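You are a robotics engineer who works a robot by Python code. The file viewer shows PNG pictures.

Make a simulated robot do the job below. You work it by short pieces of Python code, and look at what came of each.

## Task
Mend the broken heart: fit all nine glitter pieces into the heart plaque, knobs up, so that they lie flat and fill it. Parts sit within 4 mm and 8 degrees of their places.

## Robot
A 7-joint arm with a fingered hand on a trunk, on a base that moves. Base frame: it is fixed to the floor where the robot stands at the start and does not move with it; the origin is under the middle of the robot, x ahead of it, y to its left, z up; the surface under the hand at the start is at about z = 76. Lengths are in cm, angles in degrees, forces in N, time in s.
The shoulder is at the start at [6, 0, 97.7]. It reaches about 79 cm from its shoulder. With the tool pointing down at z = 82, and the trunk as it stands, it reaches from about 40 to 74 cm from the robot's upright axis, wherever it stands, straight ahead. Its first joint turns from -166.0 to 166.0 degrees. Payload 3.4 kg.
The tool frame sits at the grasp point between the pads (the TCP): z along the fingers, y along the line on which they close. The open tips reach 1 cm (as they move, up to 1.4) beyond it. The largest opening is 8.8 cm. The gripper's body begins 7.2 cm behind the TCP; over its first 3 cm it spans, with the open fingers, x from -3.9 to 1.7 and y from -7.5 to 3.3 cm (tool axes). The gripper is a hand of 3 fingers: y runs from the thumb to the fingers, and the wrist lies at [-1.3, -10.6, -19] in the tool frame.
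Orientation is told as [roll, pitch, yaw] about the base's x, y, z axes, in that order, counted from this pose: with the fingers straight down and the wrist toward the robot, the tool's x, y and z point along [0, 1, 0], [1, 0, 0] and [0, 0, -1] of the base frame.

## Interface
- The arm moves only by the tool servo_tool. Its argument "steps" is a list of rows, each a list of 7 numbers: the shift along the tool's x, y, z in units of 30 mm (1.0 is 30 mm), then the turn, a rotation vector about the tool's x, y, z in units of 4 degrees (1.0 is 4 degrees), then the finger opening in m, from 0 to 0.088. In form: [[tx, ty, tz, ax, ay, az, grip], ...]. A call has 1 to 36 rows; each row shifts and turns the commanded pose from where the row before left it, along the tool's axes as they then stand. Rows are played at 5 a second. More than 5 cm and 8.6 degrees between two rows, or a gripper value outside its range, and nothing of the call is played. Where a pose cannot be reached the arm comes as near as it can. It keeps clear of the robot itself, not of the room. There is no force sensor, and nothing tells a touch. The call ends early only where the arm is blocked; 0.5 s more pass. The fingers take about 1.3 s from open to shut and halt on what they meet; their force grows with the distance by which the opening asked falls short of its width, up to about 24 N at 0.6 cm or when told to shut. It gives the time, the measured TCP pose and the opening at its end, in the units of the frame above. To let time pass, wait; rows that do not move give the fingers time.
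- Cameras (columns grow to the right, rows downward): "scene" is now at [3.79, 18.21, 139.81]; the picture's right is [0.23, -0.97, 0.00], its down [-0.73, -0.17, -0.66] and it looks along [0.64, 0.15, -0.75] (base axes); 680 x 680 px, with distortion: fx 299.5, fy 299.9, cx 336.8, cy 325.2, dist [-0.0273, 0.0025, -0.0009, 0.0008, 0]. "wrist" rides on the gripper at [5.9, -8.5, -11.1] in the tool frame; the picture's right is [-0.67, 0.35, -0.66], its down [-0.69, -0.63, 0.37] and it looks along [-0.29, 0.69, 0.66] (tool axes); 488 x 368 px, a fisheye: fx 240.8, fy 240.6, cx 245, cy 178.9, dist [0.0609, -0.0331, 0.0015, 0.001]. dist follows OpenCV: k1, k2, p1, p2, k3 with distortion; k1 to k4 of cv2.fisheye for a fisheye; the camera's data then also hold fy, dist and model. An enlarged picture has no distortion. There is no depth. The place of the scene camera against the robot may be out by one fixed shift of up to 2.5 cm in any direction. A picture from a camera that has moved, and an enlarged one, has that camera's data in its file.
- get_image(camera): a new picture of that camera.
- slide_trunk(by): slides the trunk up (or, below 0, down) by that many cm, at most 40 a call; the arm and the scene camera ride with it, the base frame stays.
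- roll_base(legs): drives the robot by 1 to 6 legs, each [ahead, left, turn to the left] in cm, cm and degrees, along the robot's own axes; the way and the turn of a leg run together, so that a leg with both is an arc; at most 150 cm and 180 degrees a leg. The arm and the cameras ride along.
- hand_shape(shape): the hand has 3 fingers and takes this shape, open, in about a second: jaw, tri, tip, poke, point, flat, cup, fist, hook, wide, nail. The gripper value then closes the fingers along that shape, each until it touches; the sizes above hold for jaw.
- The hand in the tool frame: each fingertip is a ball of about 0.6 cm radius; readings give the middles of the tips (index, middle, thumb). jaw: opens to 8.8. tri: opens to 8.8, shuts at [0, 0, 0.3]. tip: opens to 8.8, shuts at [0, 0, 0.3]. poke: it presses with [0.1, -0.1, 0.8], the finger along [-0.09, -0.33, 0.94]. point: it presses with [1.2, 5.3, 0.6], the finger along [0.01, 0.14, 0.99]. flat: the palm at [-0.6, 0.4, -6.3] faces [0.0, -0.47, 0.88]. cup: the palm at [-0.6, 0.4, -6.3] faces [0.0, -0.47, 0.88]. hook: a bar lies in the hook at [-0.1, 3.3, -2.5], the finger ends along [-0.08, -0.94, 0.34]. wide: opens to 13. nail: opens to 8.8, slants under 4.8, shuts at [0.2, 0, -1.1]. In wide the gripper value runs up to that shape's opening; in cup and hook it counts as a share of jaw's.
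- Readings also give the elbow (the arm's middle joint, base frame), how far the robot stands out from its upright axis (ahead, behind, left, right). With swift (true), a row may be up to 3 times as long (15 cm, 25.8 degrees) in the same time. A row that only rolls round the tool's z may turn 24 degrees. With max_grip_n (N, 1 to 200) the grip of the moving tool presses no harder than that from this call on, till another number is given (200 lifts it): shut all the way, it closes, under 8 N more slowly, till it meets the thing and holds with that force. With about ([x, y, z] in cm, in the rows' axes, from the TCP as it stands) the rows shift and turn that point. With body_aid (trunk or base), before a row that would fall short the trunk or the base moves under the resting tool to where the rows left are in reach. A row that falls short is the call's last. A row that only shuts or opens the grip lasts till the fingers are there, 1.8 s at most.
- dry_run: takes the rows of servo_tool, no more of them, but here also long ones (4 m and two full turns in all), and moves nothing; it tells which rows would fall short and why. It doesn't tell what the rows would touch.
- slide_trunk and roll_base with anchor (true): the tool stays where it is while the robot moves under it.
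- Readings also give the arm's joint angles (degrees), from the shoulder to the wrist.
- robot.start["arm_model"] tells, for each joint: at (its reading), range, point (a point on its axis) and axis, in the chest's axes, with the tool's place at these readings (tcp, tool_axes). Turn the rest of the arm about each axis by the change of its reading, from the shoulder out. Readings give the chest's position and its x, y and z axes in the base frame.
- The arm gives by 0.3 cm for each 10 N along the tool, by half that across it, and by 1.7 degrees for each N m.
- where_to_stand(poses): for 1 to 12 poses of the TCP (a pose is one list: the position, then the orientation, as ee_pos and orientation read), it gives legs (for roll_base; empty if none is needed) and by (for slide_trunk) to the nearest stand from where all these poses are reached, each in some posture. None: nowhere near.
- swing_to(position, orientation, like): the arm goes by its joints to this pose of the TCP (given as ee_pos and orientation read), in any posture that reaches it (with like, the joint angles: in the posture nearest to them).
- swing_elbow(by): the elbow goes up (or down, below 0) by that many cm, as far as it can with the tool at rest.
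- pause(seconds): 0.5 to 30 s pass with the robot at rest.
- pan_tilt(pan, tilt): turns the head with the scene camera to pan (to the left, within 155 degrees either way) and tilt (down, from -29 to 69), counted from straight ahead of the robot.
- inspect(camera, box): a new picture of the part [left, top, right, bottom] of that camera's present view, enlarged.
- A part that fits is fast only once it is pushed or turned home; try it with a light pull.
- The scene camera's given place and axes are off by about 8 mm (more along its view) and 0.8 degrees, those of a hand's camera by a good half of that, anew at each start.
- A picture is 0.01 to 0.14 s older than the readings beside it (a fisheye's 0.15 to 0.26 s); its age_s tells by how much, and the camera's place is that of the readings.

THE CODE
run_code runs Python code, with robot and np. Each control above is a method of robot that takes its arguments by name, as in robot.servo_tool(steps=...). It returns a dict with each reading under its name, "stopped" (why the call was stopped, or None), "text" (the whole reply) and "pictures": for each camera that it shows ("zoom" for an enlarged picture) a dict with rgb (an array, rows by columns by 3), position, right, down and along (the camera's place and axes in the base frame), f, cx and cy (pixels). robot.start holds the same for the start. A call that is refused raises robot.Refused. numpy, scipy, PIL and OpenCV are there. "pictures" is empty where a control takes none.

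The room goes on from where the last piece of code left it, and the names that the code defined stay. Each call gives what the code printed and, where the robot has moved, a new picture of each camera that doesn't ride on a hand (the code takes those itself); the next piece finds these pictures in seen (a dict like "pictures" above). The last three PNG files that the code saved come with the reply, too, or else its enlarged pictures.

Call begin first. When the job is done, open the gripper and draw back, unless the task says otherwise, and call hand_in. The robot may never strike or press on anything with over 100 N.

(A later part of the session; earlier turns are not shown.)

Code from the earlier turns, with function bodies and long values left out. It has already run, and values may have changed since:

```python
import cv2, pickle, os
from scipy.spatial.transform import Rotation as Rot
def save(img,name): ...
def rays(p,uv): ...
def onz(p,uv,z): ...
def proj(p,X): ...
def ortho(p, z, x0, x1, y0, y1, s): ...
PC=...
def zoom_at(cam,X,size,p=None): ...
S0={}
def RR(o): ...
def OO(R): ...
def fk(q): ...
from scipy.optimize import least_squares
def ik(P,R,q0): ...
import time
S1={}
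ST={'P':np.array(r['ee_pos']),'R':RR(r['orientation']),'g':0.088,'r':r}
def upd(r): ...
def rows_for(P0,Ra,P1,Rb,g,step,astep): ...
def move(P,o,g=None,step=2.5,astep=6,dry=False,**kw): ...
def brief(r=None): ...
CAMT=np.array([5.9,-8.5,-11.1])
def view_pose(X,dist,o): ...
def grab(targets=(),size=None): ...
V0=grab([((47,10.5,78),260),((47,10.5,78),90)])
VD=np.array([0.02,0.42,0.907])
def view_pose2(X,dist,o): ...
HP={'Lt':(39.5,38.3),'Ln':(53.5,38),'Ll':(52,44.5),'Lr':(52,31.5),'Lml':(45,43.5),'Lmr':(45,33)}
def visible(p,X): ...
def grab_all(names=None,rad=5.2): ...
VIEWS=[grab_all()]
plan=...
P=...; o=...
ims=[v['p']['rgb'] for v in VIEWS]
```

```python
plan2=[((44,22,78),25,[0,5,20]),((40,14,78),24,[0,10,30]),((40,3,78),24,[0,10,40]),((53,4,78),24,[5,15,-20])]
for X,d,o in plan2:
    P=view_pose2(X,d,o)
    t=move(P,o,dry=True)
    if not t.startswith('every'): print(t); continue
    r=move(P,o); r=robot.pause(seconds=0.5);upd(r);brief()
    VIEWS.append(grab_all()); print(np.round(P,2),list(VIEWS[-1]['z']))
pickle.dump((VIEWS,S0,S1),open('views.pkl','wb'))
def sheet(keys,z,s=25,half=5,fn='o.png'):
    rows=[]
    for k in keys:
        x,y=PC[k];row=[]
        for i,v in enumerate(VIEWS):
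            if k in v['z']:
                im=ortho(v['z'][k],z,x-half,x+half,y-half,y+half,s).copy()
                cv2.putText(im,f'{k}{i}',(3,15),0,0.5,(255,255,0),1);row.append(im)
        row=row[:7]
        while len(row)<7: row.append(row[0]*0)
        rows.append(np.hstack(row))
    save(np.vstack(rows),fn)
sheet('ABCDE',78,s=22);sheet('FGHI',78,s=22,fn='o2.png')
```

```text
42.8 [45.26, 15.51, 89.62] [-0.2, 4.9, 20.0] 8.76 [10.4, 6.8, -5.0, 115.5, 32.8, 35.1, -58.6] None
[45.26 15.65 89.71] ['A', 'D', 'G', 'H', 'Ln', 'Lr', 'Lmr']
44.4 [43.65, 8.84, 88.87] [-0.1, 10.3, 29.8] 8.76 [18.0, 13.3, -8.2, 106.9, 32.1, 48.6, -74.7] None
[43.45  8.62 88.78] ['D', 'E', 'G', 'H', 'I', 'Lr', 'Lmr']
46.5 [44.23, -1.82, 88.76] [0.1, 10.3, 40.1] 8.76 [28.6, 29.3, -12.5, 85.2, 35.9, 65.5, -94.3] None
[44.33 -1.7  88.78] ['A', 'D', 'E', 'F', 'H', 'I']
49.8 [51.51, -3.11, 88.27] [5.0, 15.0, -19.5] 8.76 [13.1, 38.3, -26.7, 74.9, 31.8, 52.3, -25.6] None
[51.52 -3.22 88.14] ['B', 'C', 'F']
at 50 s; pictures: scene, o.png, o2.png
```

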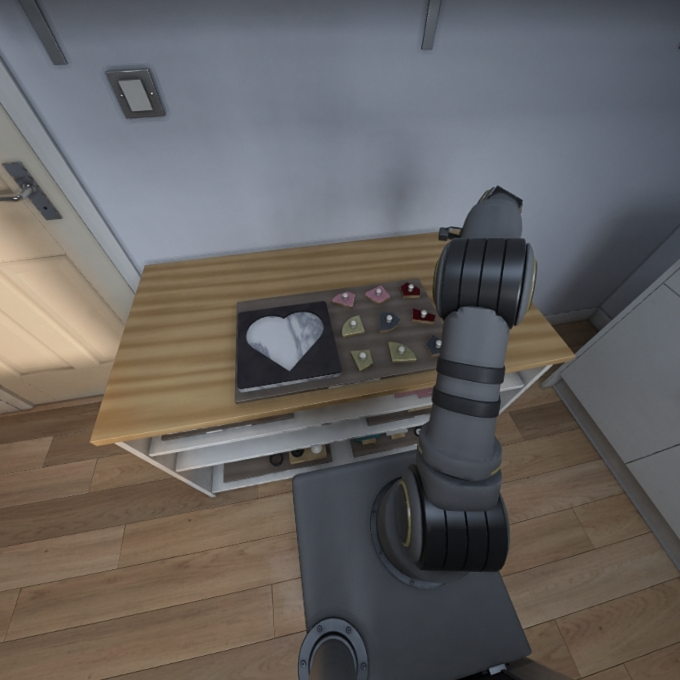

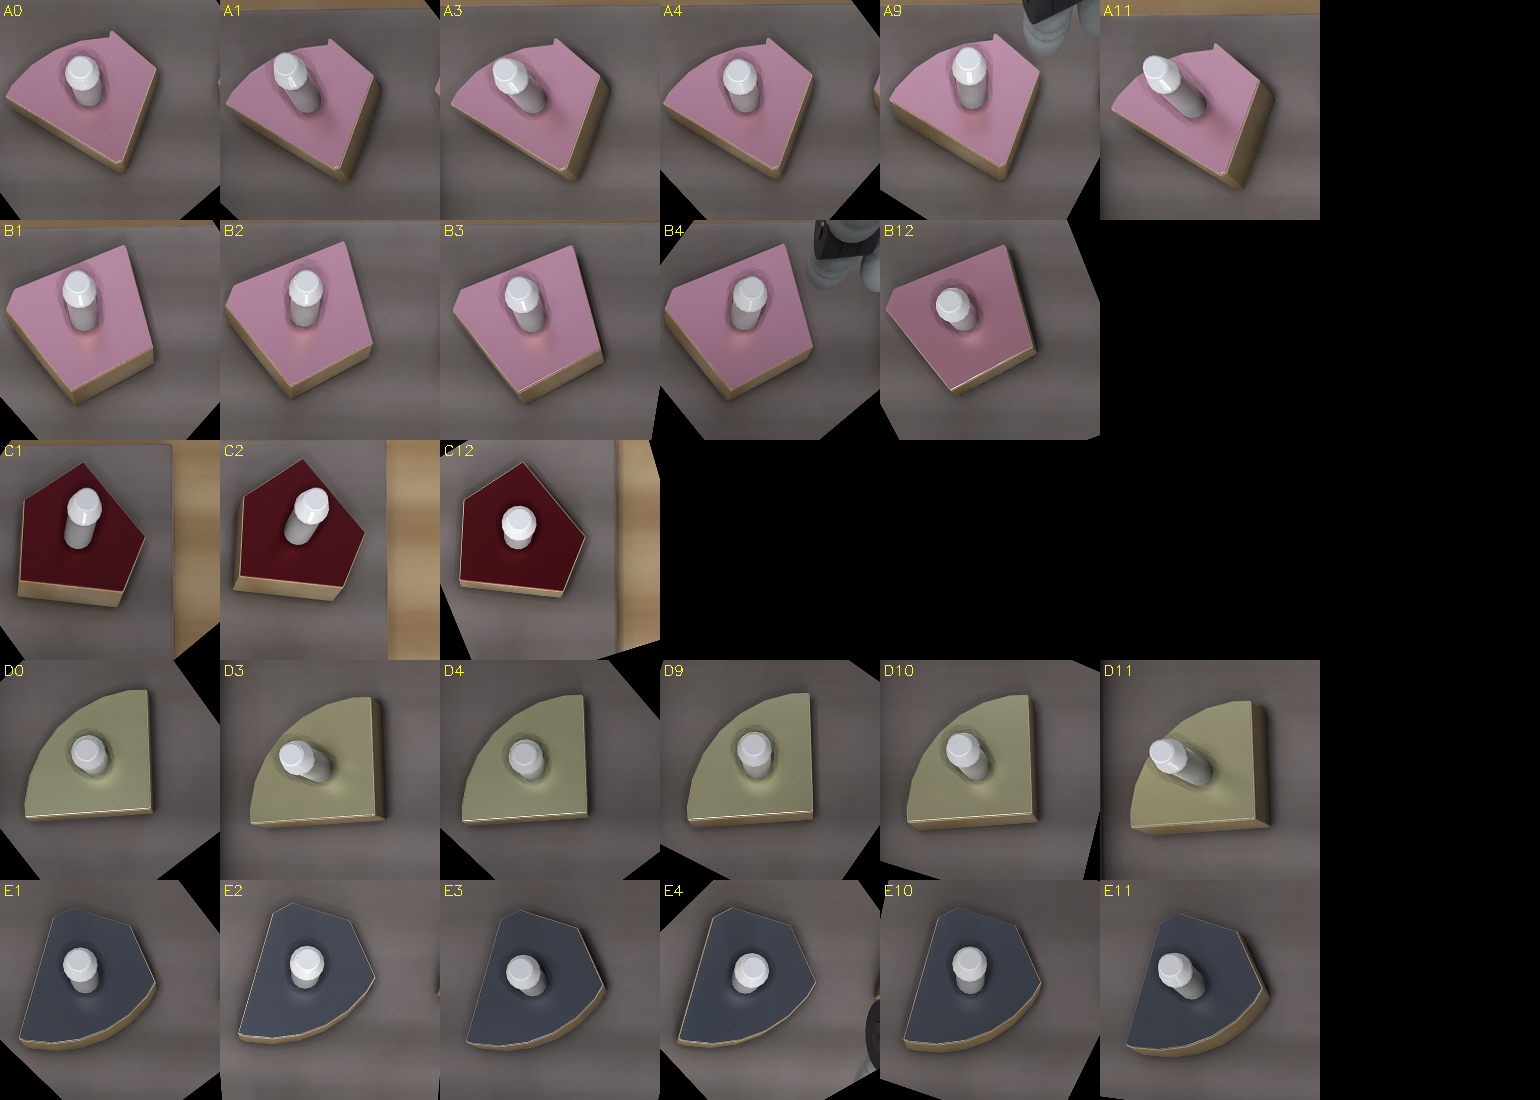

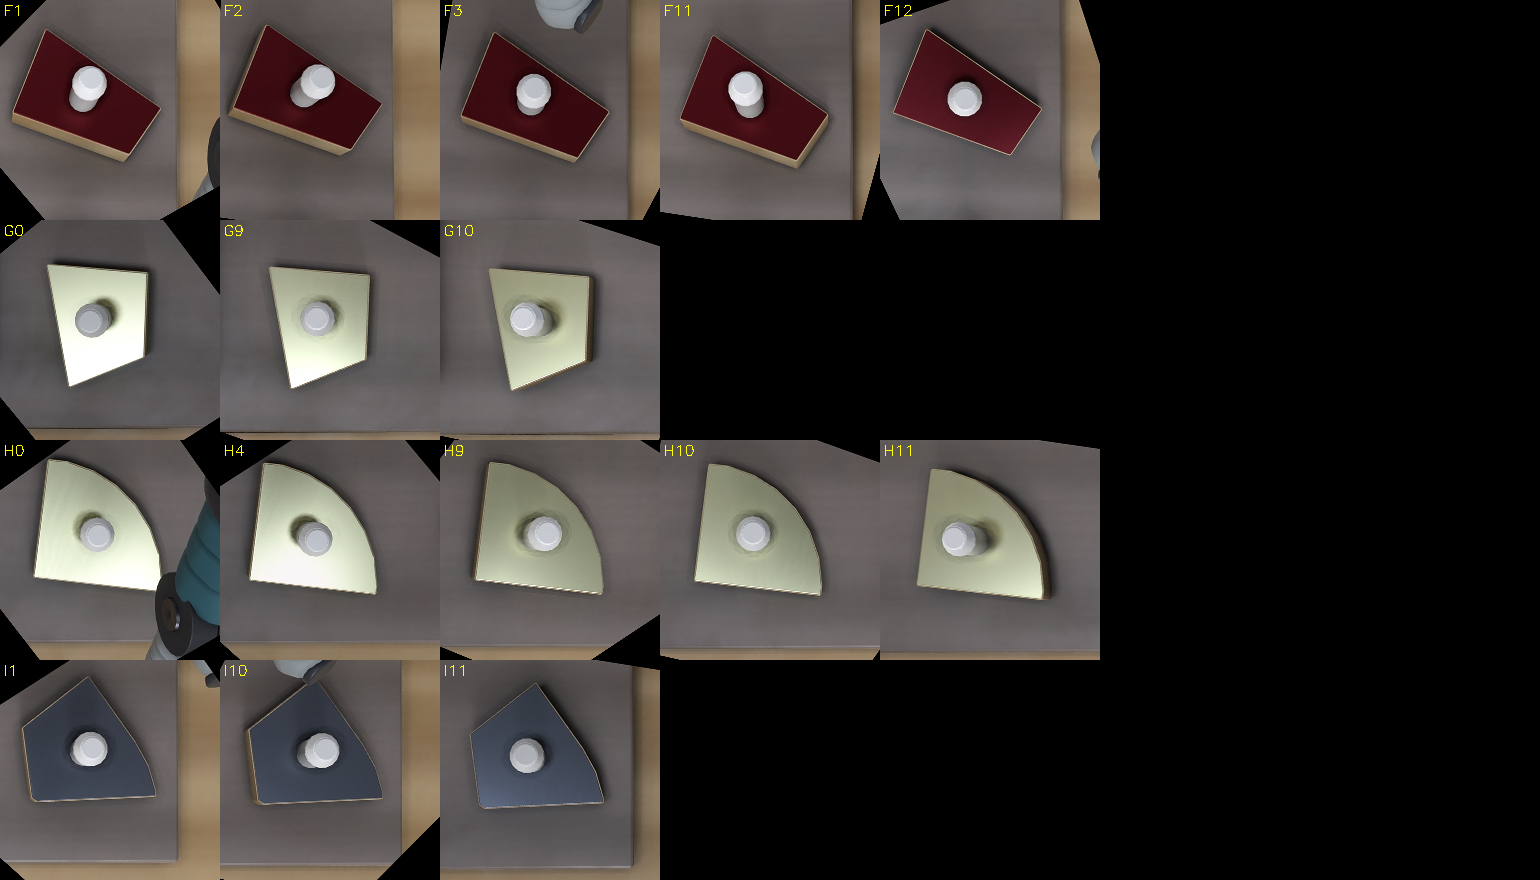

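```python
from scipy.ndimage import map_coordinates, gaussian_filter1d
init={'A':[(7,96),(20,72),(43,53),(72,42),(108,38),(111,31),(155,67),(120,163)],
'B':[(6,89),(14,69),(124,25),(153,127),(72,169)],
'C':[(83,23),(145,97),(122,152),(20,140),(24,60)],
'D':[(23,161),(24,130),(35,98),(55,68),(85,46),(118,36),(143,35),(147,153)],
'E':[(18,159),(53,38),(73,28),(130,46),(155,102),(140,124),(112,148),(80,162),(45,166)],
'F':[(46,29),(162,108),(130,155),(13,112)],
'G':[(49,47),(149,56),(146,139),(71,168)],
'H':[(49,24),(70,25),(100,37),(128,58),(148,86),(160,120),(162,155),(35,141)],
'I':[(96,24),(140,85),(156,115),(164,142),(44,148),(39,143),(30,74)]}
def area(Q): return 0.5*np.sum(Q[:,0]*np.roll(Q[:,1],-1)-Q[:,1]*np.roll(Q[:,0],-1))
POLY={}
for k,v in init.items():
    v=np.array(v,float);Q=np.c_[PC[k][0]+5-v[:,1]/22,PC[k][1]+5-v[:,0]/22]
    POLY[k]=Q if area(Q)>0 else Q[::-1]
def samp(Q,ds=0.15,margin=0.12):
    P=[];N=[];I=[]
    for i in range(len(Q)):
        a,b=Q[i],Q[(i+1)%len(Q)];L=np.linalg.norm(b-a);t=(b-a)/L
        n=int((L-2*margin)/ds)+1
        ss=np.linspace(margin,L-margin,n) if n>1 else [L/2]
        for s in ss: P.append(a+t*s);N.append([t[1],-t[0]]);I.append(i)
    return np.array(P),np.array(N),np.array(I)
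def sample_img(p,X):
    sh=X.shape[:-1];uv=proj(p,X.reshape(-1,3))
    Hh,Ww=p['rgb'].shape[:2]
    ok=(uv[:,0]>1)&(uv[:,0]<Ww-2)&(uv[:,1]>1)&(uv[:,1]<Hh-2)
    c=np.stack([map_coordinates(p['rgb'][...,j].astype(float),[uv[:,1],uv[:,0]],order=1,mode='nearest') for j in range(3)],-1)
    return c.reshape(*sh,3),ok.reshape(sh)
def add_z(P,z): return np.concatenate([P,np.broadcast_to(np.asarray(z,float)[...,None] if np.ndim(z) else z,P.shape[:-1]+(1,))],-1)
def coarse(p,Q,z,rng=0.6):
    P,N,_=samp(Q,0.25)
    g=np.arange(-rng,rng+.01,0.05);D=np.stack(np.meshgrid(g,g,indexing='ij'),-1).reshape(-1,2)
    def at(d): return sample_img(p,add_z(P[None]+D[:,None]+d*N[None],z))[0]
    a=at(-0.2);b=at(-0.06);c=at(0.07)
    sc=np.minimum(np.linalg.norm(c-b,axis=-1),40).mean(1)-1.5*np.minimum(np.linalg.norm(a-b,axis=-1),40).mean(1)
    return D[np.argmax(sc)]
def edges(p,Q,z,w=0.2,ds=0.15,thr=7):
    P,N,I=samp(Q,ds); s=np.arange(-w-0.04,w+0.041,0.008)
    T=np.c_[-N[:,1],N[:,0]];c=0;ok=True
    for dt in(-0.04,0,0.04):
        c_,o_=sample_img(p,add_z(P[:,None]+dt*T[:,None]+s[None,:,None]*N[:,None],z));c=c+c_/3;ok=ok&o_
    g=np.linalg.norm(gaussian_filter1d(c,1.5,axis=1,order=1),axis=-1)*0.02/0.008
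    out=[];idx=[]
    for i in range(len(P)):
        if not ok[i].all():continue
        gi=g[i];th=max(thr,0.25*gi.max())
        js=[j for j in range(4,len(s)-4) if gi[j]>th and gi[j]>=gi[j-1] and gi[j]>gi[j+1]]
        if not js:continue
        j=js[0];d=0.5*(gi[j-1]-gi[j+1])/(gi[j-1]-2*gi[j]+gi[j+1])
        out.append(P[i]+(s[j]+d*0.008)*N[i]);idx.append(i)
    return np.array(out),np.array(idx,int)
OBS=[]
for vi,v in enumerate(VIEWS):
    for k in POLY:
        if k in v['z']:
            p=v['z'][k];d=coarse(p,POLY[k],78);E,_=edges(p,POLY[k]+d,78)
            OBS.append(dict(v=vi,k=k,p=p,uv=proj(p,add_z(E,78)),d=d))
def draw_obs(obs,fn):
    T=[]
    for o in obs:
        im=o['p']['rgb'].copy()
        for u,v in o['uv']: cv2.circle(im,(int(round(u)),int(round(v))),2,(0,255,0),-1)
        im=cv2.resize(im,(244,244),interpolation=cv2.INTER_AREA);cv2.putText(im,f"{o['k']}{o['v']}",(3,15),0,0.5,(255,255,0),1);T.append(im)
    while len(T)%7:T.append(T[0]*0)
    save(np.vstack([np.hstack(T[i:i+7]) for i in range(0,len(T),7)]),fn)
draw_obs(OBS,'o.png')
save(ortho(VIEWS[8]['p'],78,35,60,26,51,36),'h.png')
```

```text
at 50 s; pictures: o.png, h.png
```

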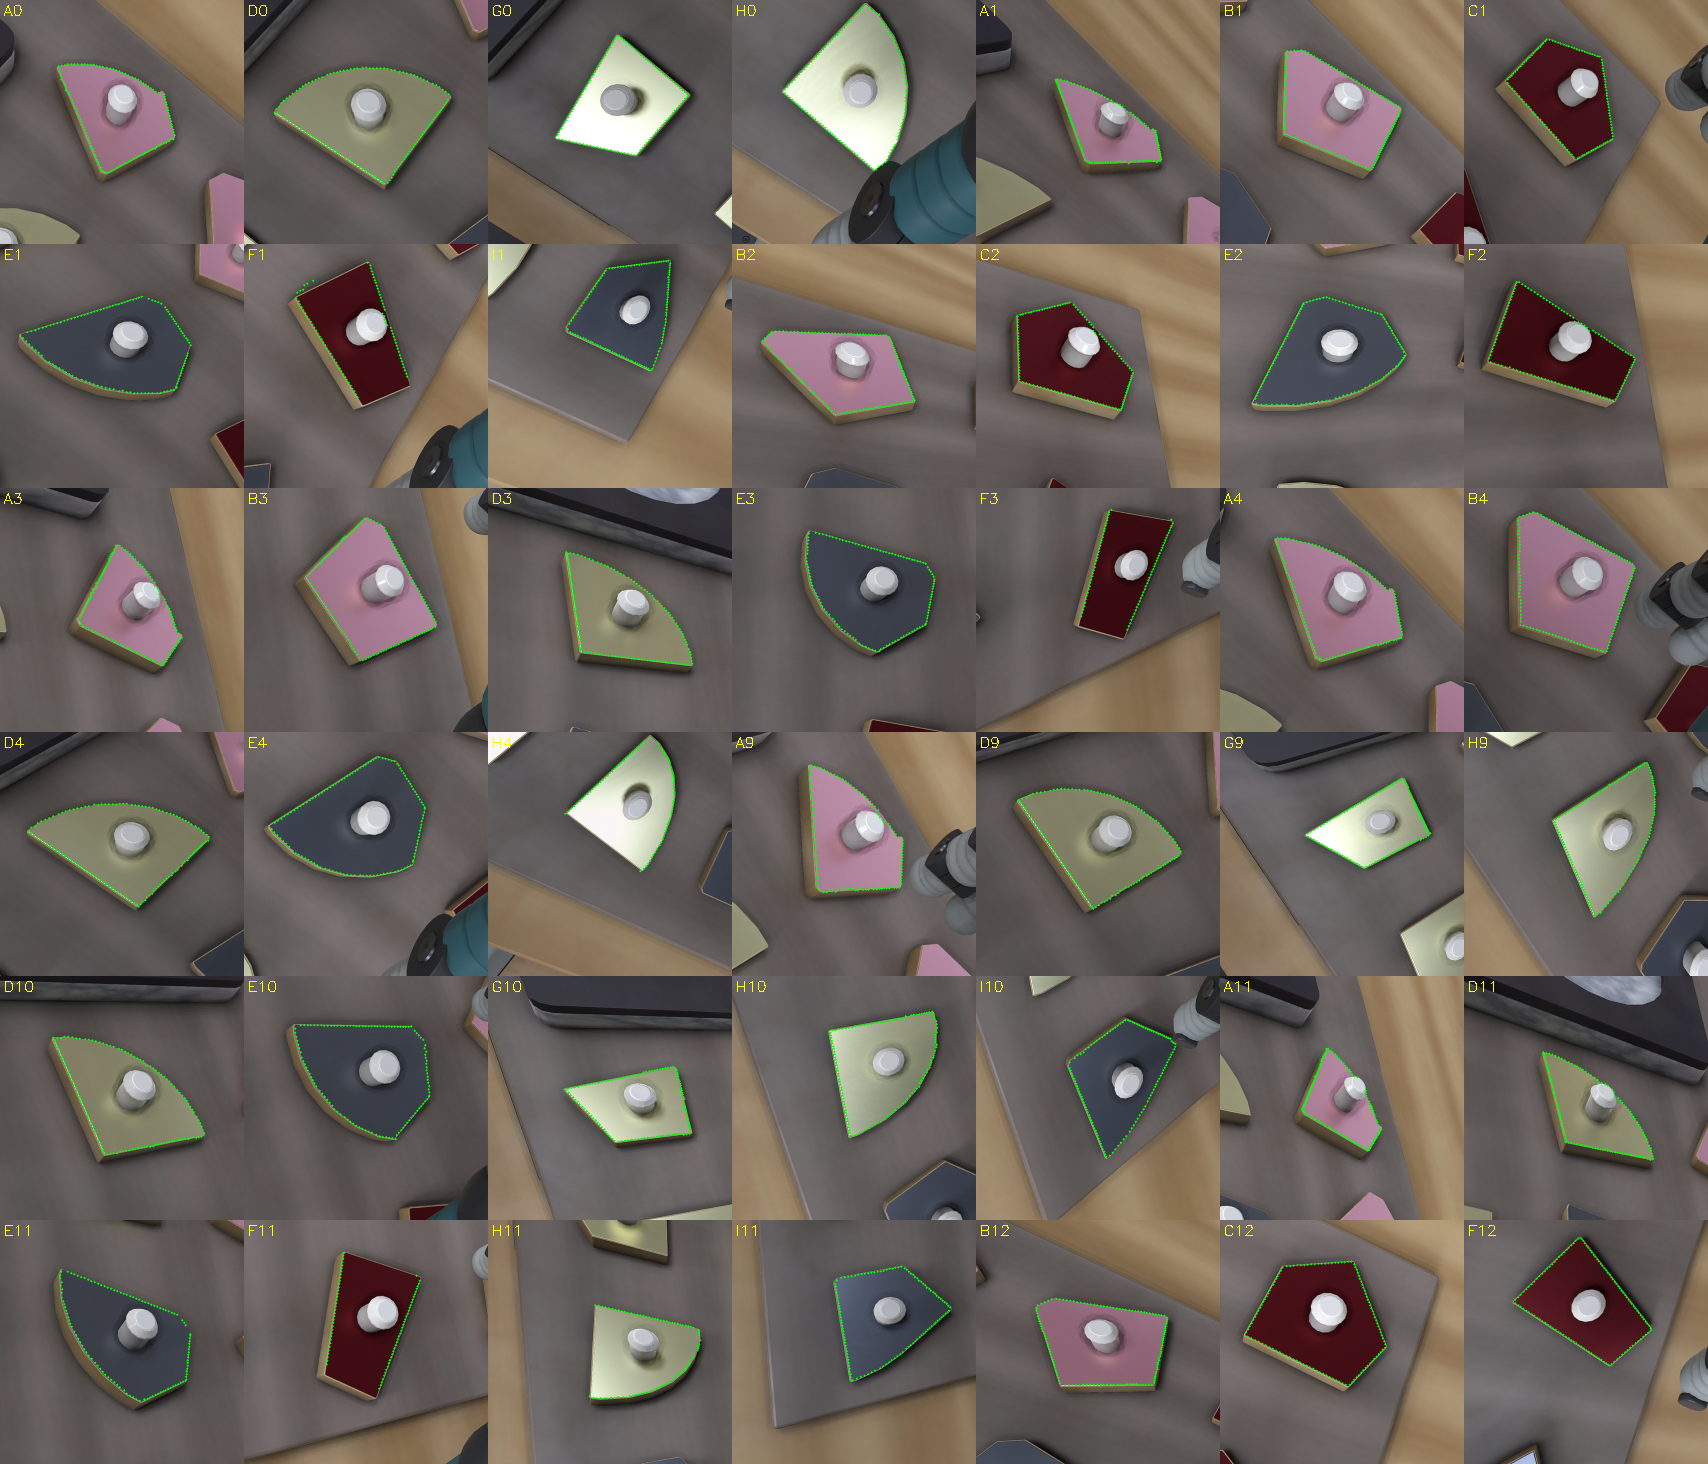

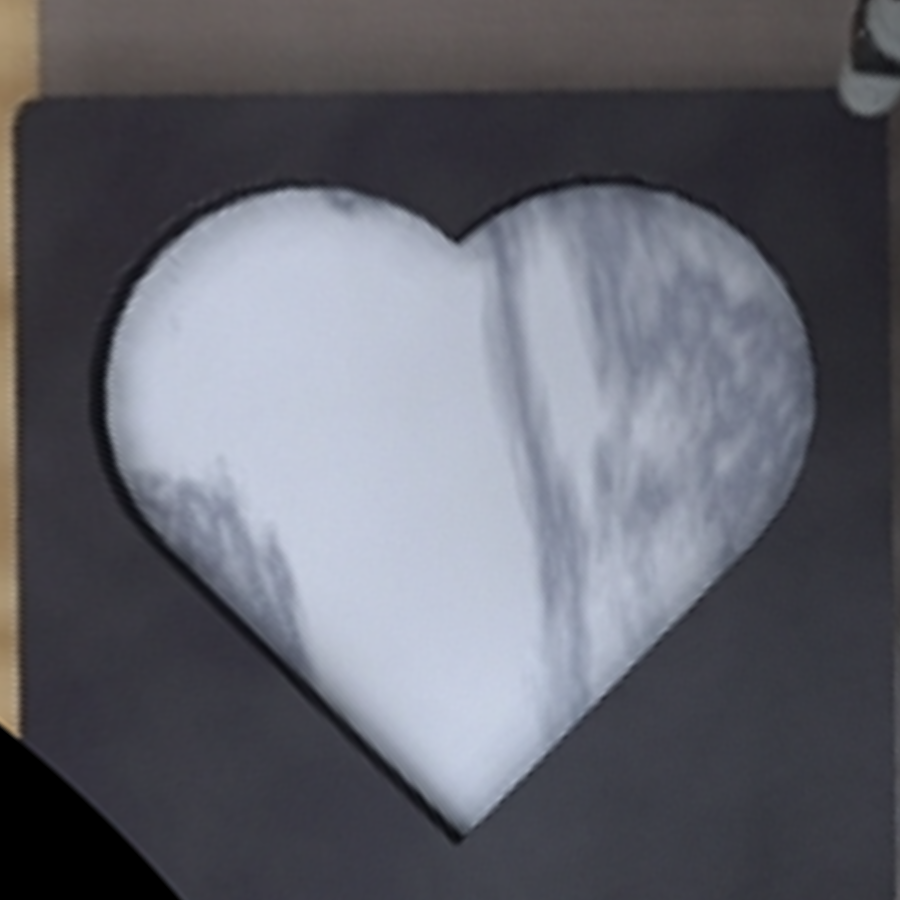

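```python
def heart(cx,cy,ang,a,n=12):
    h=a/np.sqrt(2);pts=[(-h,0)]
    c=np.array([h/2,-h/2])
    for t in np.radians(np.linspace(-135,45,n+1)): pts.append(c+a/2*np.array([np.cos(t),np.sin(t)]))
    c=np.array([h/2,h/2])
    for t in np.radians(np.linspace(-45,135,n+1))[1:]: pts.append(c+a/2*np.array([np.cos(t),np.sin(t)]))
    Q=np.array(pts);t=np.radians(ang);return Q@np.array([[np.cos(t),np.sin(t)],[-np.sin(t),np.cos(t)]])+[cx,cy]
POLY['L']=heart(45,38.28,0,11.6)
CAL=dict(he=np.zeros(6),pv=np.zeros((len(VIEWS),6)),zt=78.,zr=78.6,zf=78.)
def corr(p,R_tool,he=None,pv=None):
    he=CAL['he'] if he is None else he
    dR=Rot.from_rotvec(R_tool@np.radians(he[3:])).as_matrix();pos=p['position']+R_tool@he[:3]
    if pv is not None:
        dR=Rot.from_rotvec(np.radians(pv[3:])).as_matrix()@dR;pos=pos+pv[:3]
    q=dict(p);q['position']=pos
    for a in('right','down','along'):q[a]=dR@p[a]
    return q
def cv_(p,vi): return corr(p,VIEWS[vi]['R'],CAL['he'],CAL['pv'][vi])
def heart_edges(p,Q,zr,zf,w=0.3,ds=0.2):
    P,N,I=samp(Q,ds,0.1);cam=p['position']
    vis=np.einsum('ij,ij->i',cam[:2]-P,-N)>0
    z=np.where(vis,zf,zr);s=np.arange(-w-0.04,w+0.041,0.008)
    c,ok=sample_img(p,add_z(P[:,None]+s[None,:,None]*N[:,None],z[:,None]*np.ones(len(s))))
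    y=c.mean(-1);g=-gaussian_filter1d(y,1.5,axis=1,order=1)
    out=[];fl=[]
    for i in range(len(P)):
        if not ok[i].all():continue
        j=np.argmax(g[i,4:-4])+4
        if y[i,:j].mean()-y[i,j:].mean()<35 or y[i,-5:].mean()>85 or np.ptp(c[i,-3])>22:continue
        d=0.5*(g[i,j-1]-g[i,j+1])/(g[i,j-1]-2*g[i,j]+g[i,j+1]-1e-9)
        out.append([*(P[i]+(s[j]+np.clip(d,-1,1)*0.008)*N[i]),z[i]]);fl.append(vis[i])
    return np.array(out).reshape(-1,3),np.array(fl,bool)
def nearest(Q,P):
    A=Q;B=np.roll(Q,-1,0);T=B-A;L2=(T**2).sum(1)
    t=np.clip(((P[:,None]-A[None])*T[None]).sum(-1)/L2,0,1)
    d=np.linalg.norm(P[:,None]-(A[None]+t[...,None]*T[None]),axis=-1)
    return d.argmin(1),d.min(1)
def sdist(Q,P,I):
    A=Q[I];T=Q[(I+1)%len(Q)]-A;T=T/np.linalg.norm(T,axis=1)[:,None]
    return (P[:,0]-A[:,0])*T[:,1]-(P[:,1]-A[:,1])*T[:,0]
def collect(first=False,w=0.12):
    O=[]
    for vi,v in enumerate(VIEWS):
        for k,p0 in v['z'].items():
            p=cv_(p0,vi)
            if k[0]=='L':
                E,fl=heart_edges(p,POLY['L'],CAL['zr'],CAL['zf'],w=0.6 if first else 0.25,ds=0.3)
                if len(E)>5:O.append(dict(v=vi,k='L',p=p0,uv=proj(p,E),fl=fl))
            else:
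                if first:
                    if k=='F' and vi in(1,3,11):continue
                    d=coarse(p,POLY[k],CAL['zt'])
                else:d=0
                E,_=edges(p,POLY[k]+d,CAL['zt'],w=0.2 if first else w,ds=0.25)
                O.append(dict(v=vi,k=k,p=p0,uv=proj(p,add_z(E,CAL['zt'])),d=d))
    for o in O:o['ray']=rays(o['p'],o['uv'])
    return O
def bundle(O,sp=0.06,sa=0.12,its=2):
    keys=list(POLY);nv=len(VIEWS);P0={k:POLY[k].copy() for k in keys}
    def unpack(x):
        he=x[:6];zs=x[6:9];pv=x[9:9+6*nv].reshape(nv,6);i=9+6*nv;Q={}
        for k in keys:n=len(POLY[k]);Q[k]=x[i:i+2*n].reshape(n,2);i+=2*n
        return he,zs,pv,Q
    def pts(he,zs,pv):
        M=[];
        for vi,v in enumerate(VIEWS):
            M.append((Rot.from_rotvec(np.radians(pv[vi,3:])).as_matrix()@Rot.from_rotvec(v['R']@np.radians(he[3:])).as_matrix(),v['p']['position']+v['R']@he[:3]+pv[vi,:3]))
        out=[]
        for o in O:
            dR,pos=M[o['v']];d=o['ray']@dR.T
            z=np.where(o['fl'],zs[2],zs[1]) if o['k']=='L' else zs[0]
            out.append(pos[:2]+d[:,:2]*((z-pos[2])/d[:,2])[:,None])
        return out
    x=np.r_[CAL['he'],CAL['zt'],CAL['zr'],CAL['zf'],CAL['pv'].ravel(),np.concatenate([POLY[k].ravel() for k in keys])]
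    for it in range(its):
        he,zs,pv,Q=unpack(x)
        for o,P in zip(O,pts(he,zs,pv)):o['I']=nearest(Q[o['k']],P-(o.get('d',0) if it==0 else 0))[0]
        def f(x):
            he,zs,pv,Q=unpack(x)
            r=np.concatenate([sdist(Q[o['k']],P,o['I']) for o,P in zip(O,pts(he,zs,pv))])/0.03
            r=np.sign(r)*np.sqrt(2*(np.sqrt(1+r*r)-1))
            reg=[((Q[k]-P0[k])-(Q[k]-P0[k]).mean(0)).ravel()/0.3 for k in keys]
            return np.r_[r,he[:3]/0.5,he[3:]/0.6,(pv[:,:3]/sp).ravel(),(pv[:,3:]/sa).ravel(),np.concatenate(reg)]
        s=least_squares(f,x,method='lm',max_nfev=len(x)*8);x=s.x
    he,zs,pv,Q=unpack(x);CAL.update(he=he,zt=zs[0],zr=zs[1],zf=zs[2],pv=pv);POLY.update(Q)
    r=np.concatenate([sdist(Q[o['k']],P,o['I']) for o,P in zip(O,pts(he,zs,pv))])
    print('med',np.median(abs(r)),'he',he.round(3),'z',zs.round(3),'pv rms',pv.std(0).round(3))
    return s
t0=time.time()
O=collect(True);s=bundle(O);print(time.time()-t0)
O=collect();s=bundle(O,its=1);print(time.time()-t0)
print(CAL['pv'].round(2))
```

```text
med 0.008177873293535365 he [-0.51   0.377 -0.145 -0.023  0.479  0.321] z [78.269 79.402 78.812] pv rms [0.048 0.055 0.079 0.121 0.074 0.082]
29.458159923553467
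med 0.00773195633923962 he [-0.49   0.424 -0.066  0.045  0.46   0.333] z [78.208 79.342 78.735] pv rms [0.044 0.07  0.067 0.101 0.076 0.105]
49.192580699920654
[[ 0.04  0.12  0.    0.11  0.08  0.1 ]
 [-0.05 -0.02  0.02 -0.08  0.04  0.01]
 [ 0.07  0.09 -0.07  0.03 -0.06 -0.03]
 [-0.02 -0.05 -0.06 -0.04  0.02  0.03]
 [-0.01 -0.05 -0.03 -0.09 -0.1  -0.05]
 [ 0.08 -0.01 -0.03 -0.06 -0.04 -0.1 ]
 [-0.07  0.04  0.09 -0.2  -0.2  -0.17]
 [-0.05 -0.17  0.16  0.22 -0.02  0.24]
 [ 0.04 -0.01 -0.09  0.01  0.01 -0.13]
 [-0.02 -0.01 -0.07  0.06  0.06  0.09]
 [-0.02 -0.04  0.01  0.01  0.06  0.03]
 [ 0.02  0.05  0.03 -0.01 -0.09 -0.02]
 [-0.03  0.06  0.03  0.08 -0.05 -0.08]]
at 50 s; pictures: none, as the robot has not moved
```

```python
def cen(Q):
    c=Q[:,0]*np.roll(Q[:,1],-1)-Q[:,1]*np.roll(Q[:,0],-1)
    return ((Q+np.roll(Q,-1,0))*c[:,None]).sum(0)/(3*c.sum())
for k,Q in POLY.items():
    T=np.roll(Q,-1,0)-Q;L=np.linalg.norm(T,axis=1);a=np.degrees(np.arctan2(T[:,1],T[:,0]))
    ang=180-((a-np.roll(a,1)+180)%360-180)
    print(k,'area',round(area(Q),2),'cen',cen(Q).round(2),' '.join(f'[{i}:{an:.0f}°] {l:.2f}' for i,(an,l) in enumerate(zip(ang,L))))
print(sum(area(POLY[k]) for k in 'ABCDEFGHI'))
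def topx(P,s=24,x1=63,y1=51): return np.c_[(y1-P[:,1])*s,(x1-P[:,0])*s]
im=np.full((32*24,56*24,3),255,np.uint8)
for k,Q in POLY.items():
    uv=topx(Q);cv2.polylines(im,[(uv*16).astype(np.int32)],True,(0,0,0),1,cv2.LINE_AA,4)
    for i,(u,v) in enumerate(uv):cv2.putText(im,str(i),(int(u),int(v)),0,0.4,(255,0,0),1)
    cv2.putText(im,k,tuple(topx(cen(Q)[None])[0].astype(int).tolist()),0,0.8,(0,0,255),2)
save(im,'o.png')
```

```text
A area 22.14 cen [57.91 20.54] [0:80°] 4.57 [1:110°] 2.56 [2:91°] 0.41 [3:219°] 1.45 [4:165°] 1.49 [5:165°] 1.29 [6:167°] 1.21 [7:83°] 5.97
B area 25.63 cen [57.9  11.18] [0:101°] 4.18 [1:102°] 4.77 [2:83°] 5.41 [3:134°] 0.94 [4:119°] 4.69
C area 22.52 cen [57.83  1.84] [0:126°] 3.59 [1:93°] 4.64 [2:106°] 2.64 [3:118°] 4.36 [4:97°] 3.13
D area 23.87 cen [48.17 20.56] [0:92°] 5.28 [1:87°] 1.14 [2:165°] 1.59 [3:163°] 1.65 [4:163°] 1.51 [5:164°] 1.50 [6:164°] 1.40 [7:82°] 5.65
E area 24.67 cen [48.13 11.2 ] [0:165°] 1.39 [1:165°] 1.59 [2:162°] 1.69 [3:164°] 0.98 [4:122°] 2.80 [5:132°] 2.68 [6:135°] 0.97 [7:133°] 5.66 [8:81°] 1.46
F area 18.93 cen [48.09  1.87] [0:88°] 5.56 [1:105°] 2.48 [2:90°] 6.26 [3:77°] 4.01
G area 18.02 cen [38.39 20.58] [0:79°] 3.56 [1:114°] 3.72 [2:93°] 4.48 [3:74°] 5.57
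H area 23.27 cen [38.39 11.24] [0:89°] 5.70 [1:80°] 1.54 [2:165°] 1.35 [3:167°] 1.49 [4:162°] 1.65 [5:163°] 1.71 [6:159°] 0.83 [7:95°] 5.22
I area 21.81 cen [38.37  1.88] [0:120°] 3.22 [1:114°] 0.24 [2:161°] 5.32 [3:77°] 1.35 [4:166°] 1.25 [5:173°] 3.62 [6:87°] 3.75
L area 220.7 cen [47.83 37.47] [0:90°] 11.17 [1:173°] 1.33 [2:166°] 1.42 [3:164°] 1.60 [4:164°] 1.50 [5:165°] 1.45 [6:165°] 1.35 [7:167°] 1.35 [8:165°] 1.52 [9:163°] 1.63 [10:163°] 1.56 [11:165°] 1.41 [12:166°] 1.29 [13:255°] 1.57 [14:164°] 1.61 [15:163°] 1.54 [16:165°] 1.42 [17:166°] 1.33 [18:167°] 1.26 [19:167°] 1.30 [20:166°] 1.41 [21:166°] 1.38 [22:166°] 1.44 [23:166°] 1.31 [24:166°] 1.29 [25:168°] 11.75
200.86037385173717
at 50 s; pictures: o.png
```

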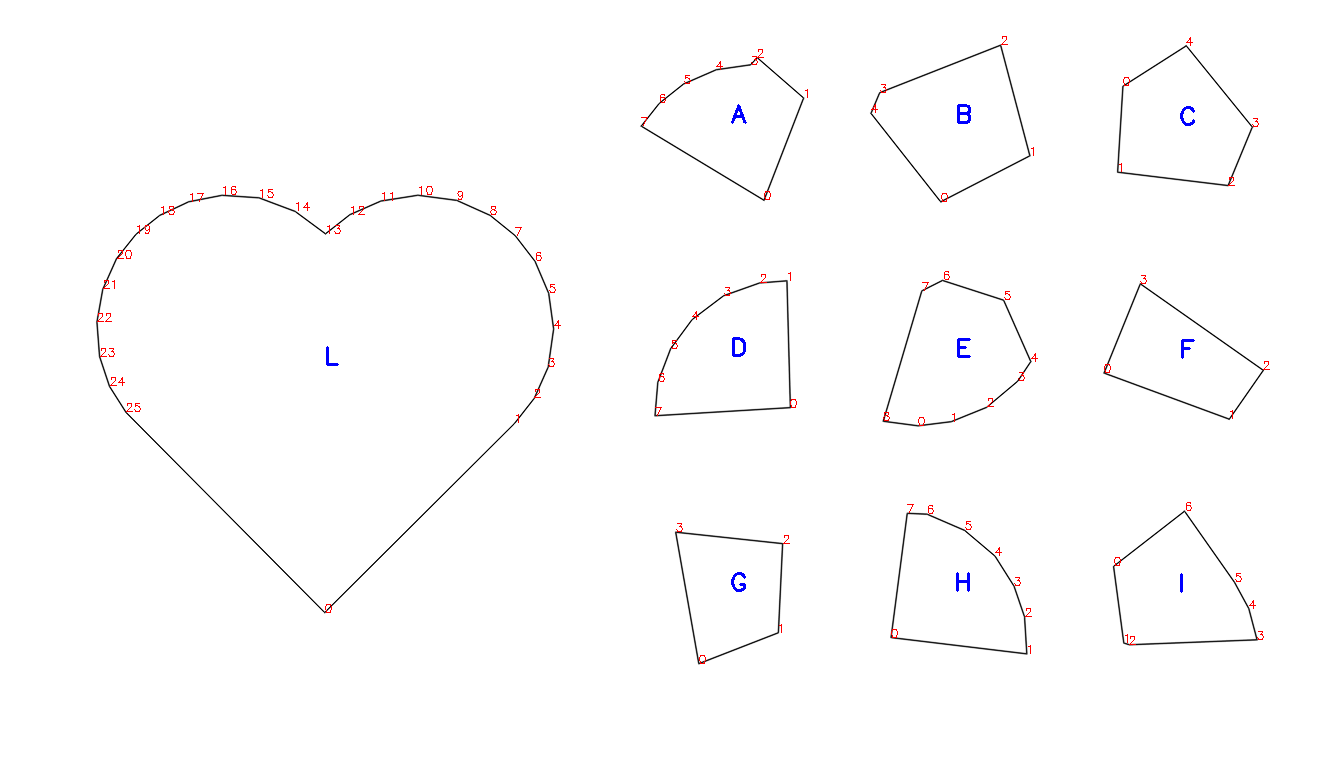

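```python
def rot2(a): a=np.radians(a);return np.array([[np.cos(a),-np.sin(a)],[np.sin(a),np.cos(a)]])
CEN={k:cen(POLY[k]) for k in 'ABCDEFGHI'}
SH={k:POLY[k]-CEN[k] for k in CEN}
def placed(k,t): return SH[k]@rot2(t[2]).T+t[:2]
pairs=[('A',7,'H',0),('H',7,'I',2),('I',6,'G',1),('G',3,'F',0),('F',3,'B',0),('B',2,'D',0),('D',7,'E',7),('E',6,'B',3),('E',4,'A',1),('C',0,'G',0),('C',1,'B',4),('C',2,'E',5),('C',3,'A',0),('C',4,'I',0)]
bnd={'A':[4,5,6,7],'H':[1,2,3,4,5,6,7],'I':[3,4,5,6],'G':[2,3],'F':[1,2,3],'B':[1,2],'D':[1,2,3,4,5,6,7],'E':[8,0,1,2,3,4]}
Lh=POLY['L']
def rigid(A,B):
    a=A-A.mean(0);b=B-B.mean(0);th=np.degrees(np.arctan2((a[:,0]*b[:,1]-a[:,1]*b[:,0]).sum(),(a*b).sum()))
    return np.r_[B.mean(0)-rot2(th)@A.mean(0),th]
def edge(Q,i): return Q[[i,(i+1)%len(Q)]]
u=(Lh[1]-Lh[0]);u/=np.linalg.norm(u)
T={'F':rigid(SH['F'][[2,3]],np.array([Lh[0],Lh[0]+6.26*u]))}
for _ in range(9):
    for a,i,b,j in pairs:
        if a in T and b not in T:T[b]=rigid(edge(SH[b],j),edge(placed(a,T[a]),i)[::-1])
        if b in T and a not in T:T[a]=rigid(edge(SH[a],i),edge(placed(b,T[b]),j)[::-1])
K='ABCDEFGHI'
def lay(x):
    Q={k:placed(k,x[3*i:3*i+3]) for i,k in enumerate(K)};g1,g2=x[-2:];r=[]
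    for a,i,b,j in pairs:
        r+=list(sdist(Q[a],edge(Q[b],j),np.array([i,i]))-g1)+list(sdist(Q[b],edge(Q[a],i),np.array([j,j]))-g1)
    for k,ii in bnd.items():
        P=Q[k][ii];r+=list(-sdist(Lh,P,nearest(Lh,P)[0])-g2)
    return np.array(r)
s=least_squares(lay,np.r_[np.concatenate([T[k] for k in K]),0.2,0.1])
T={k:s.x[3*i:3*i+3] for i,k in enumerate(K)};print('gaps',s.x[-2:],'rms',s.fun.std(),abs(s.fun).max())
for k in K:T[k][2]=(T[k][2]+180)%360-180;print(k,CEN[k].round(2),T[k].round(2))
im=np.full((1000,1100,3),255,np.uint8)
for k,Q in [('L',Lh)]+[(k,placed(k,T[k])) for k in K]:
    uv=topx(Q,50,57,48.5);cv2.polylines(im,[(uv*16).astype(np.int32)],True,(0,0,0),1,cv2.LINE_AA,4)
    if k!='L':cv2.putText(im,k,tuple(topx(cen(Q)[None],50,57,48.5)[0].astype(int).tolist()),0,0.8,(0,0,255),2)
save(im,'o.png')
```

```text
gaps [0.20840524 0.111974  ] rms 0.01818888129622823 0.05724321148486562
A [57.91 20.54] [ 52.07  39.89 -44.91]
B [57.9  11.18] [ 45.56  33.25 -59.64]
C [57.83  1.84] [47.64 37.83 75.13]
D [48.17 20.56] [  49.58   30.35 -129.63]
E [48.13 11.2 ] [ 52.24  34.14 160.38]
F [48.09  1.87] [ 41.03  36.41 -99.93]
G [38.39 20.58] [ 42.92  39.6  140.31]
H [38.39 11.24] [ 50.84  44.24 110.42]
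I [38.37  1.88] [  46.26   43.06 -169.81]
at 50 s; pictures: o.png
```

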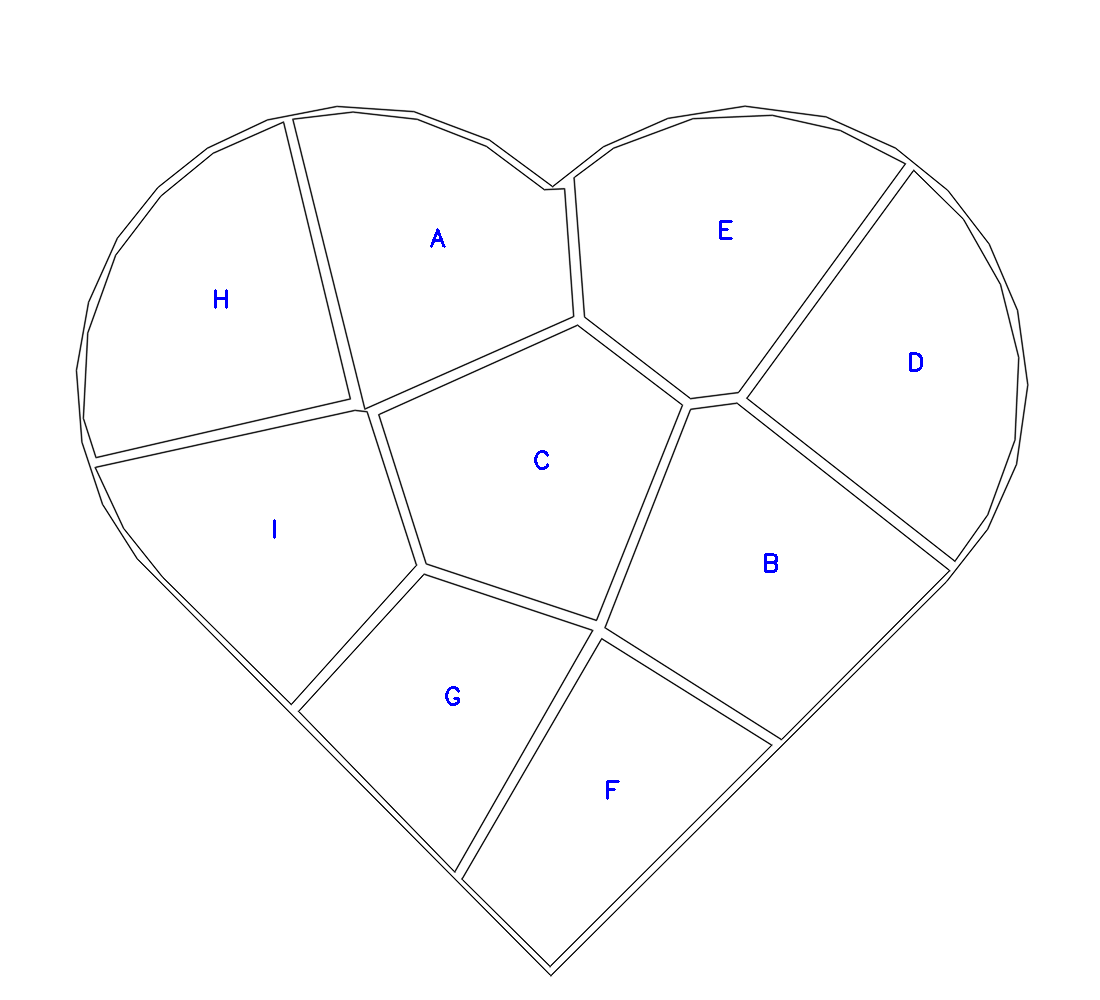

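```python
def circ(c,r,z,n=40):
    t=np.linspace(0,2*np.pi,n,endpoint=False);return np.c_[c[0]+r*np.cos(t),c[1]+r*np.sin(t),np.full(n,z)]
def poly_on(im,uv,col,sc=1,off=(0,0)):
    cv2.polylines(im,[(((uv+0.5-off)*sc-0.5)*16).astype(np.int32)],True,col,1,cv2.LINE_AA,4)
def knobtile(k,vi,prof,c=None,half=85,sc=3):
    p=cv_(VIEWS[vi]['z'][k],vi);c=CEN[k] if c is None else c
    u,v=proj(p,[*c,CAL['zt']+1])[0];l=int(u-half);t=int(v-half)
    im=cv2.resize(cv2.copyMakeBorder(p['rgb'],100,100,100,100,0)[t+100:t+100+2*half,l+100:l+100+2*half],None,fx=sc,fy=sc,interpolation=cv2.INTER_CUBIC)
    for r_,h in prof:
        for a in proj(p,circ(c,r_,CAL['zt']+h,24)):
            cv2.circle(im,tuple(np.round((a+0.5-(l,t))*sc-0.5).astype(int).tolist()),1,(0,200,0),-1)
    return im
prof=[(0.6,0),(0.72,1.5),(0.47,2.0)]
tl=[knobtile(k,vi,prof) for k,vi in [('C',2),('C',12),('A',11),('F',12),('D',11),('B',3)]]
save(np.vstack([np.hstack(tl[:3]),np.hstack(tl[3:])]),'o.png')
p=cv_(VIEWS[1]['z']['C'],1);im=cv2.resize(p['rgb'],None,fx=2,fy=2,interpolation=cv2.INTER_CUBIC)
for zz in (CAL['zt'],CAL['zt']-1.2): poly_on(im,proj(p,add_z(POLY['C'],zz)),(0,255,0),2)
save(im,'o2.png')
```

```text
at 50 s; pictures: o.png, o2.png
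```

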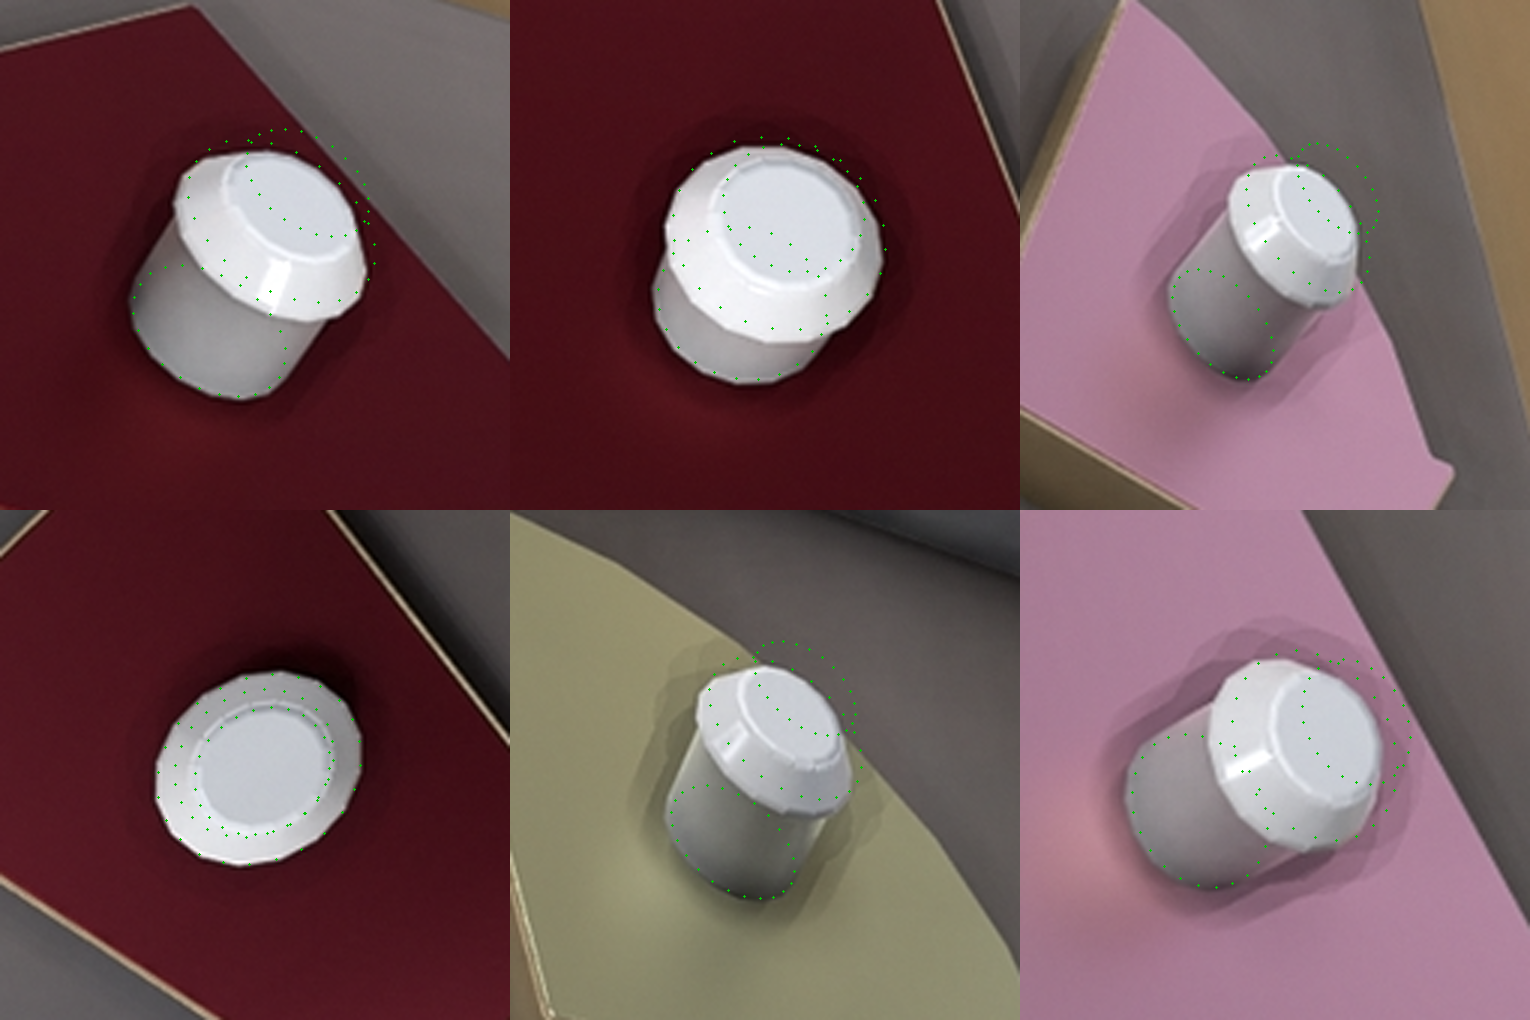

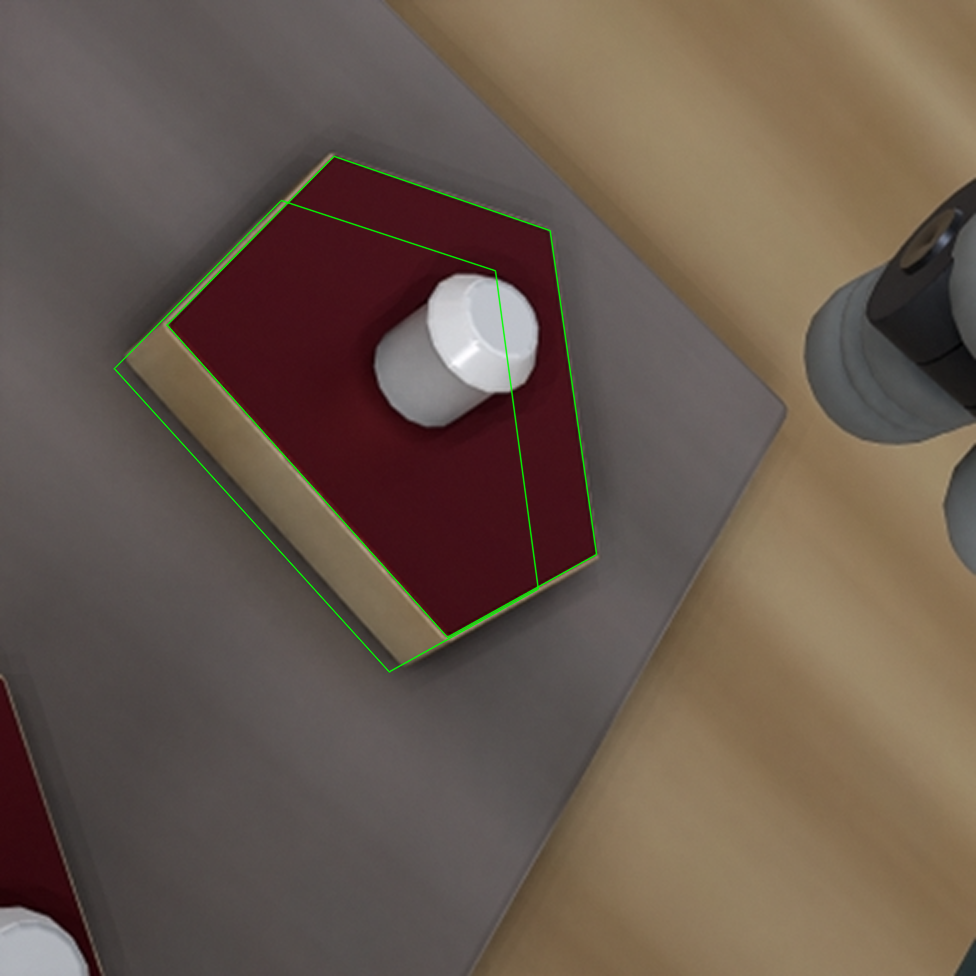

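```python
# thickness: distance of the lower edge of visible side faces vs. view slope
dat=[]
for vi,v in enumerate(VIEWS):
    for k in 'BCFDGH':
        if k not in v['z']:continue
        p=cv_(v['z'][k],vi);Q=POLY[k];cam=p['position']
        for i in range(len(Q)):
            a,b=edge(Q,i);L=np.linalg.norm(b-a)
            if L<2.4:continue
            t=(b-a)/L;n=np.array([t[1],-t[0]]);m=(a+b)/2
            sl=np.dot(cam[:2]-m,n)/(cam[2]-CAL['zt'])
            if sl<0.15:continue
            s=np.arange(0.1,1.3*sl+0.1,0.005)
            P=m+np.linspace(-.3,.3,9)[:,None,None]*t+s[None,:,None]*n
            c,ok=sample_img(p,add_z(P,CAL['zt']));c=c.mean(0);y=c[:,0]-c[:,2]
            g=-gaussian_filter1d(y,2,order=1);g[s<0.5*sl]=0;j=g.argmax()
            dat.append((sl,s[j],cam[2]-CAL['zt']))
dat=np.array(dat)
s=least_squares(lambda x:(x[1]+x[0]*dat[:,0])*dat[:,2]/(dat[:,2]+x[0])-dat[:,1],[0.9,0.04],loss='soft_l1',f_scale=0.01);print(s.x,np.median(abs(s.fun)),len(dat))
r=move([48,20,90],[0,0,0],g=0.013);r=robot.servo_tool(steps=[[0,0,0,0,0,0,0.013]]*3);upd(r);brief();print(r['fingertips'])
p=robot.get_image(camera='wrist')['pictures']['wrist']
z1=zoom_at('wrist',ST['P'],150,p)
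pc=corr(z1,ST['R']);im=z1['rgb'].copy()
for f_ in r['fingertips']:
    X=ST['P']+ST['R']@np.array(f_);u,v=proj(pc,X)[0];rad=0.6/np.linalg.norm(X-pc['position'])*pc['f']
    cv2.circle(im,(int(u),int(v)),int(rad),(0,255,0),1)
    u,v=proj(z1,X)[0];cv2.circle(im,(int(u),int(v)),int(rad),(255,0,0),1)
save(cv2.resize(im,None,fx=2,fy=2),'o.png')
save(zoom_at('scene',ST['P']+[0,0,3],114)['rgb'],'o2.png')
```

```text
[0.87380558 0.06475359] 0.017180912617830918 30
53.0 [48.09, 20.1, 90.01] [0.2, -0.2, -0.3] 1.15 [-17.3, 5.7, -21.0, 118.2, 11.0, 19.6, -11.5] None
[[0.47, 1.29, 0.4], [-0.9, 1.26, 0.37], [0.01, -1.27, 0.32]]
at 53 s; pictures: scene, o.png, o2.png
```

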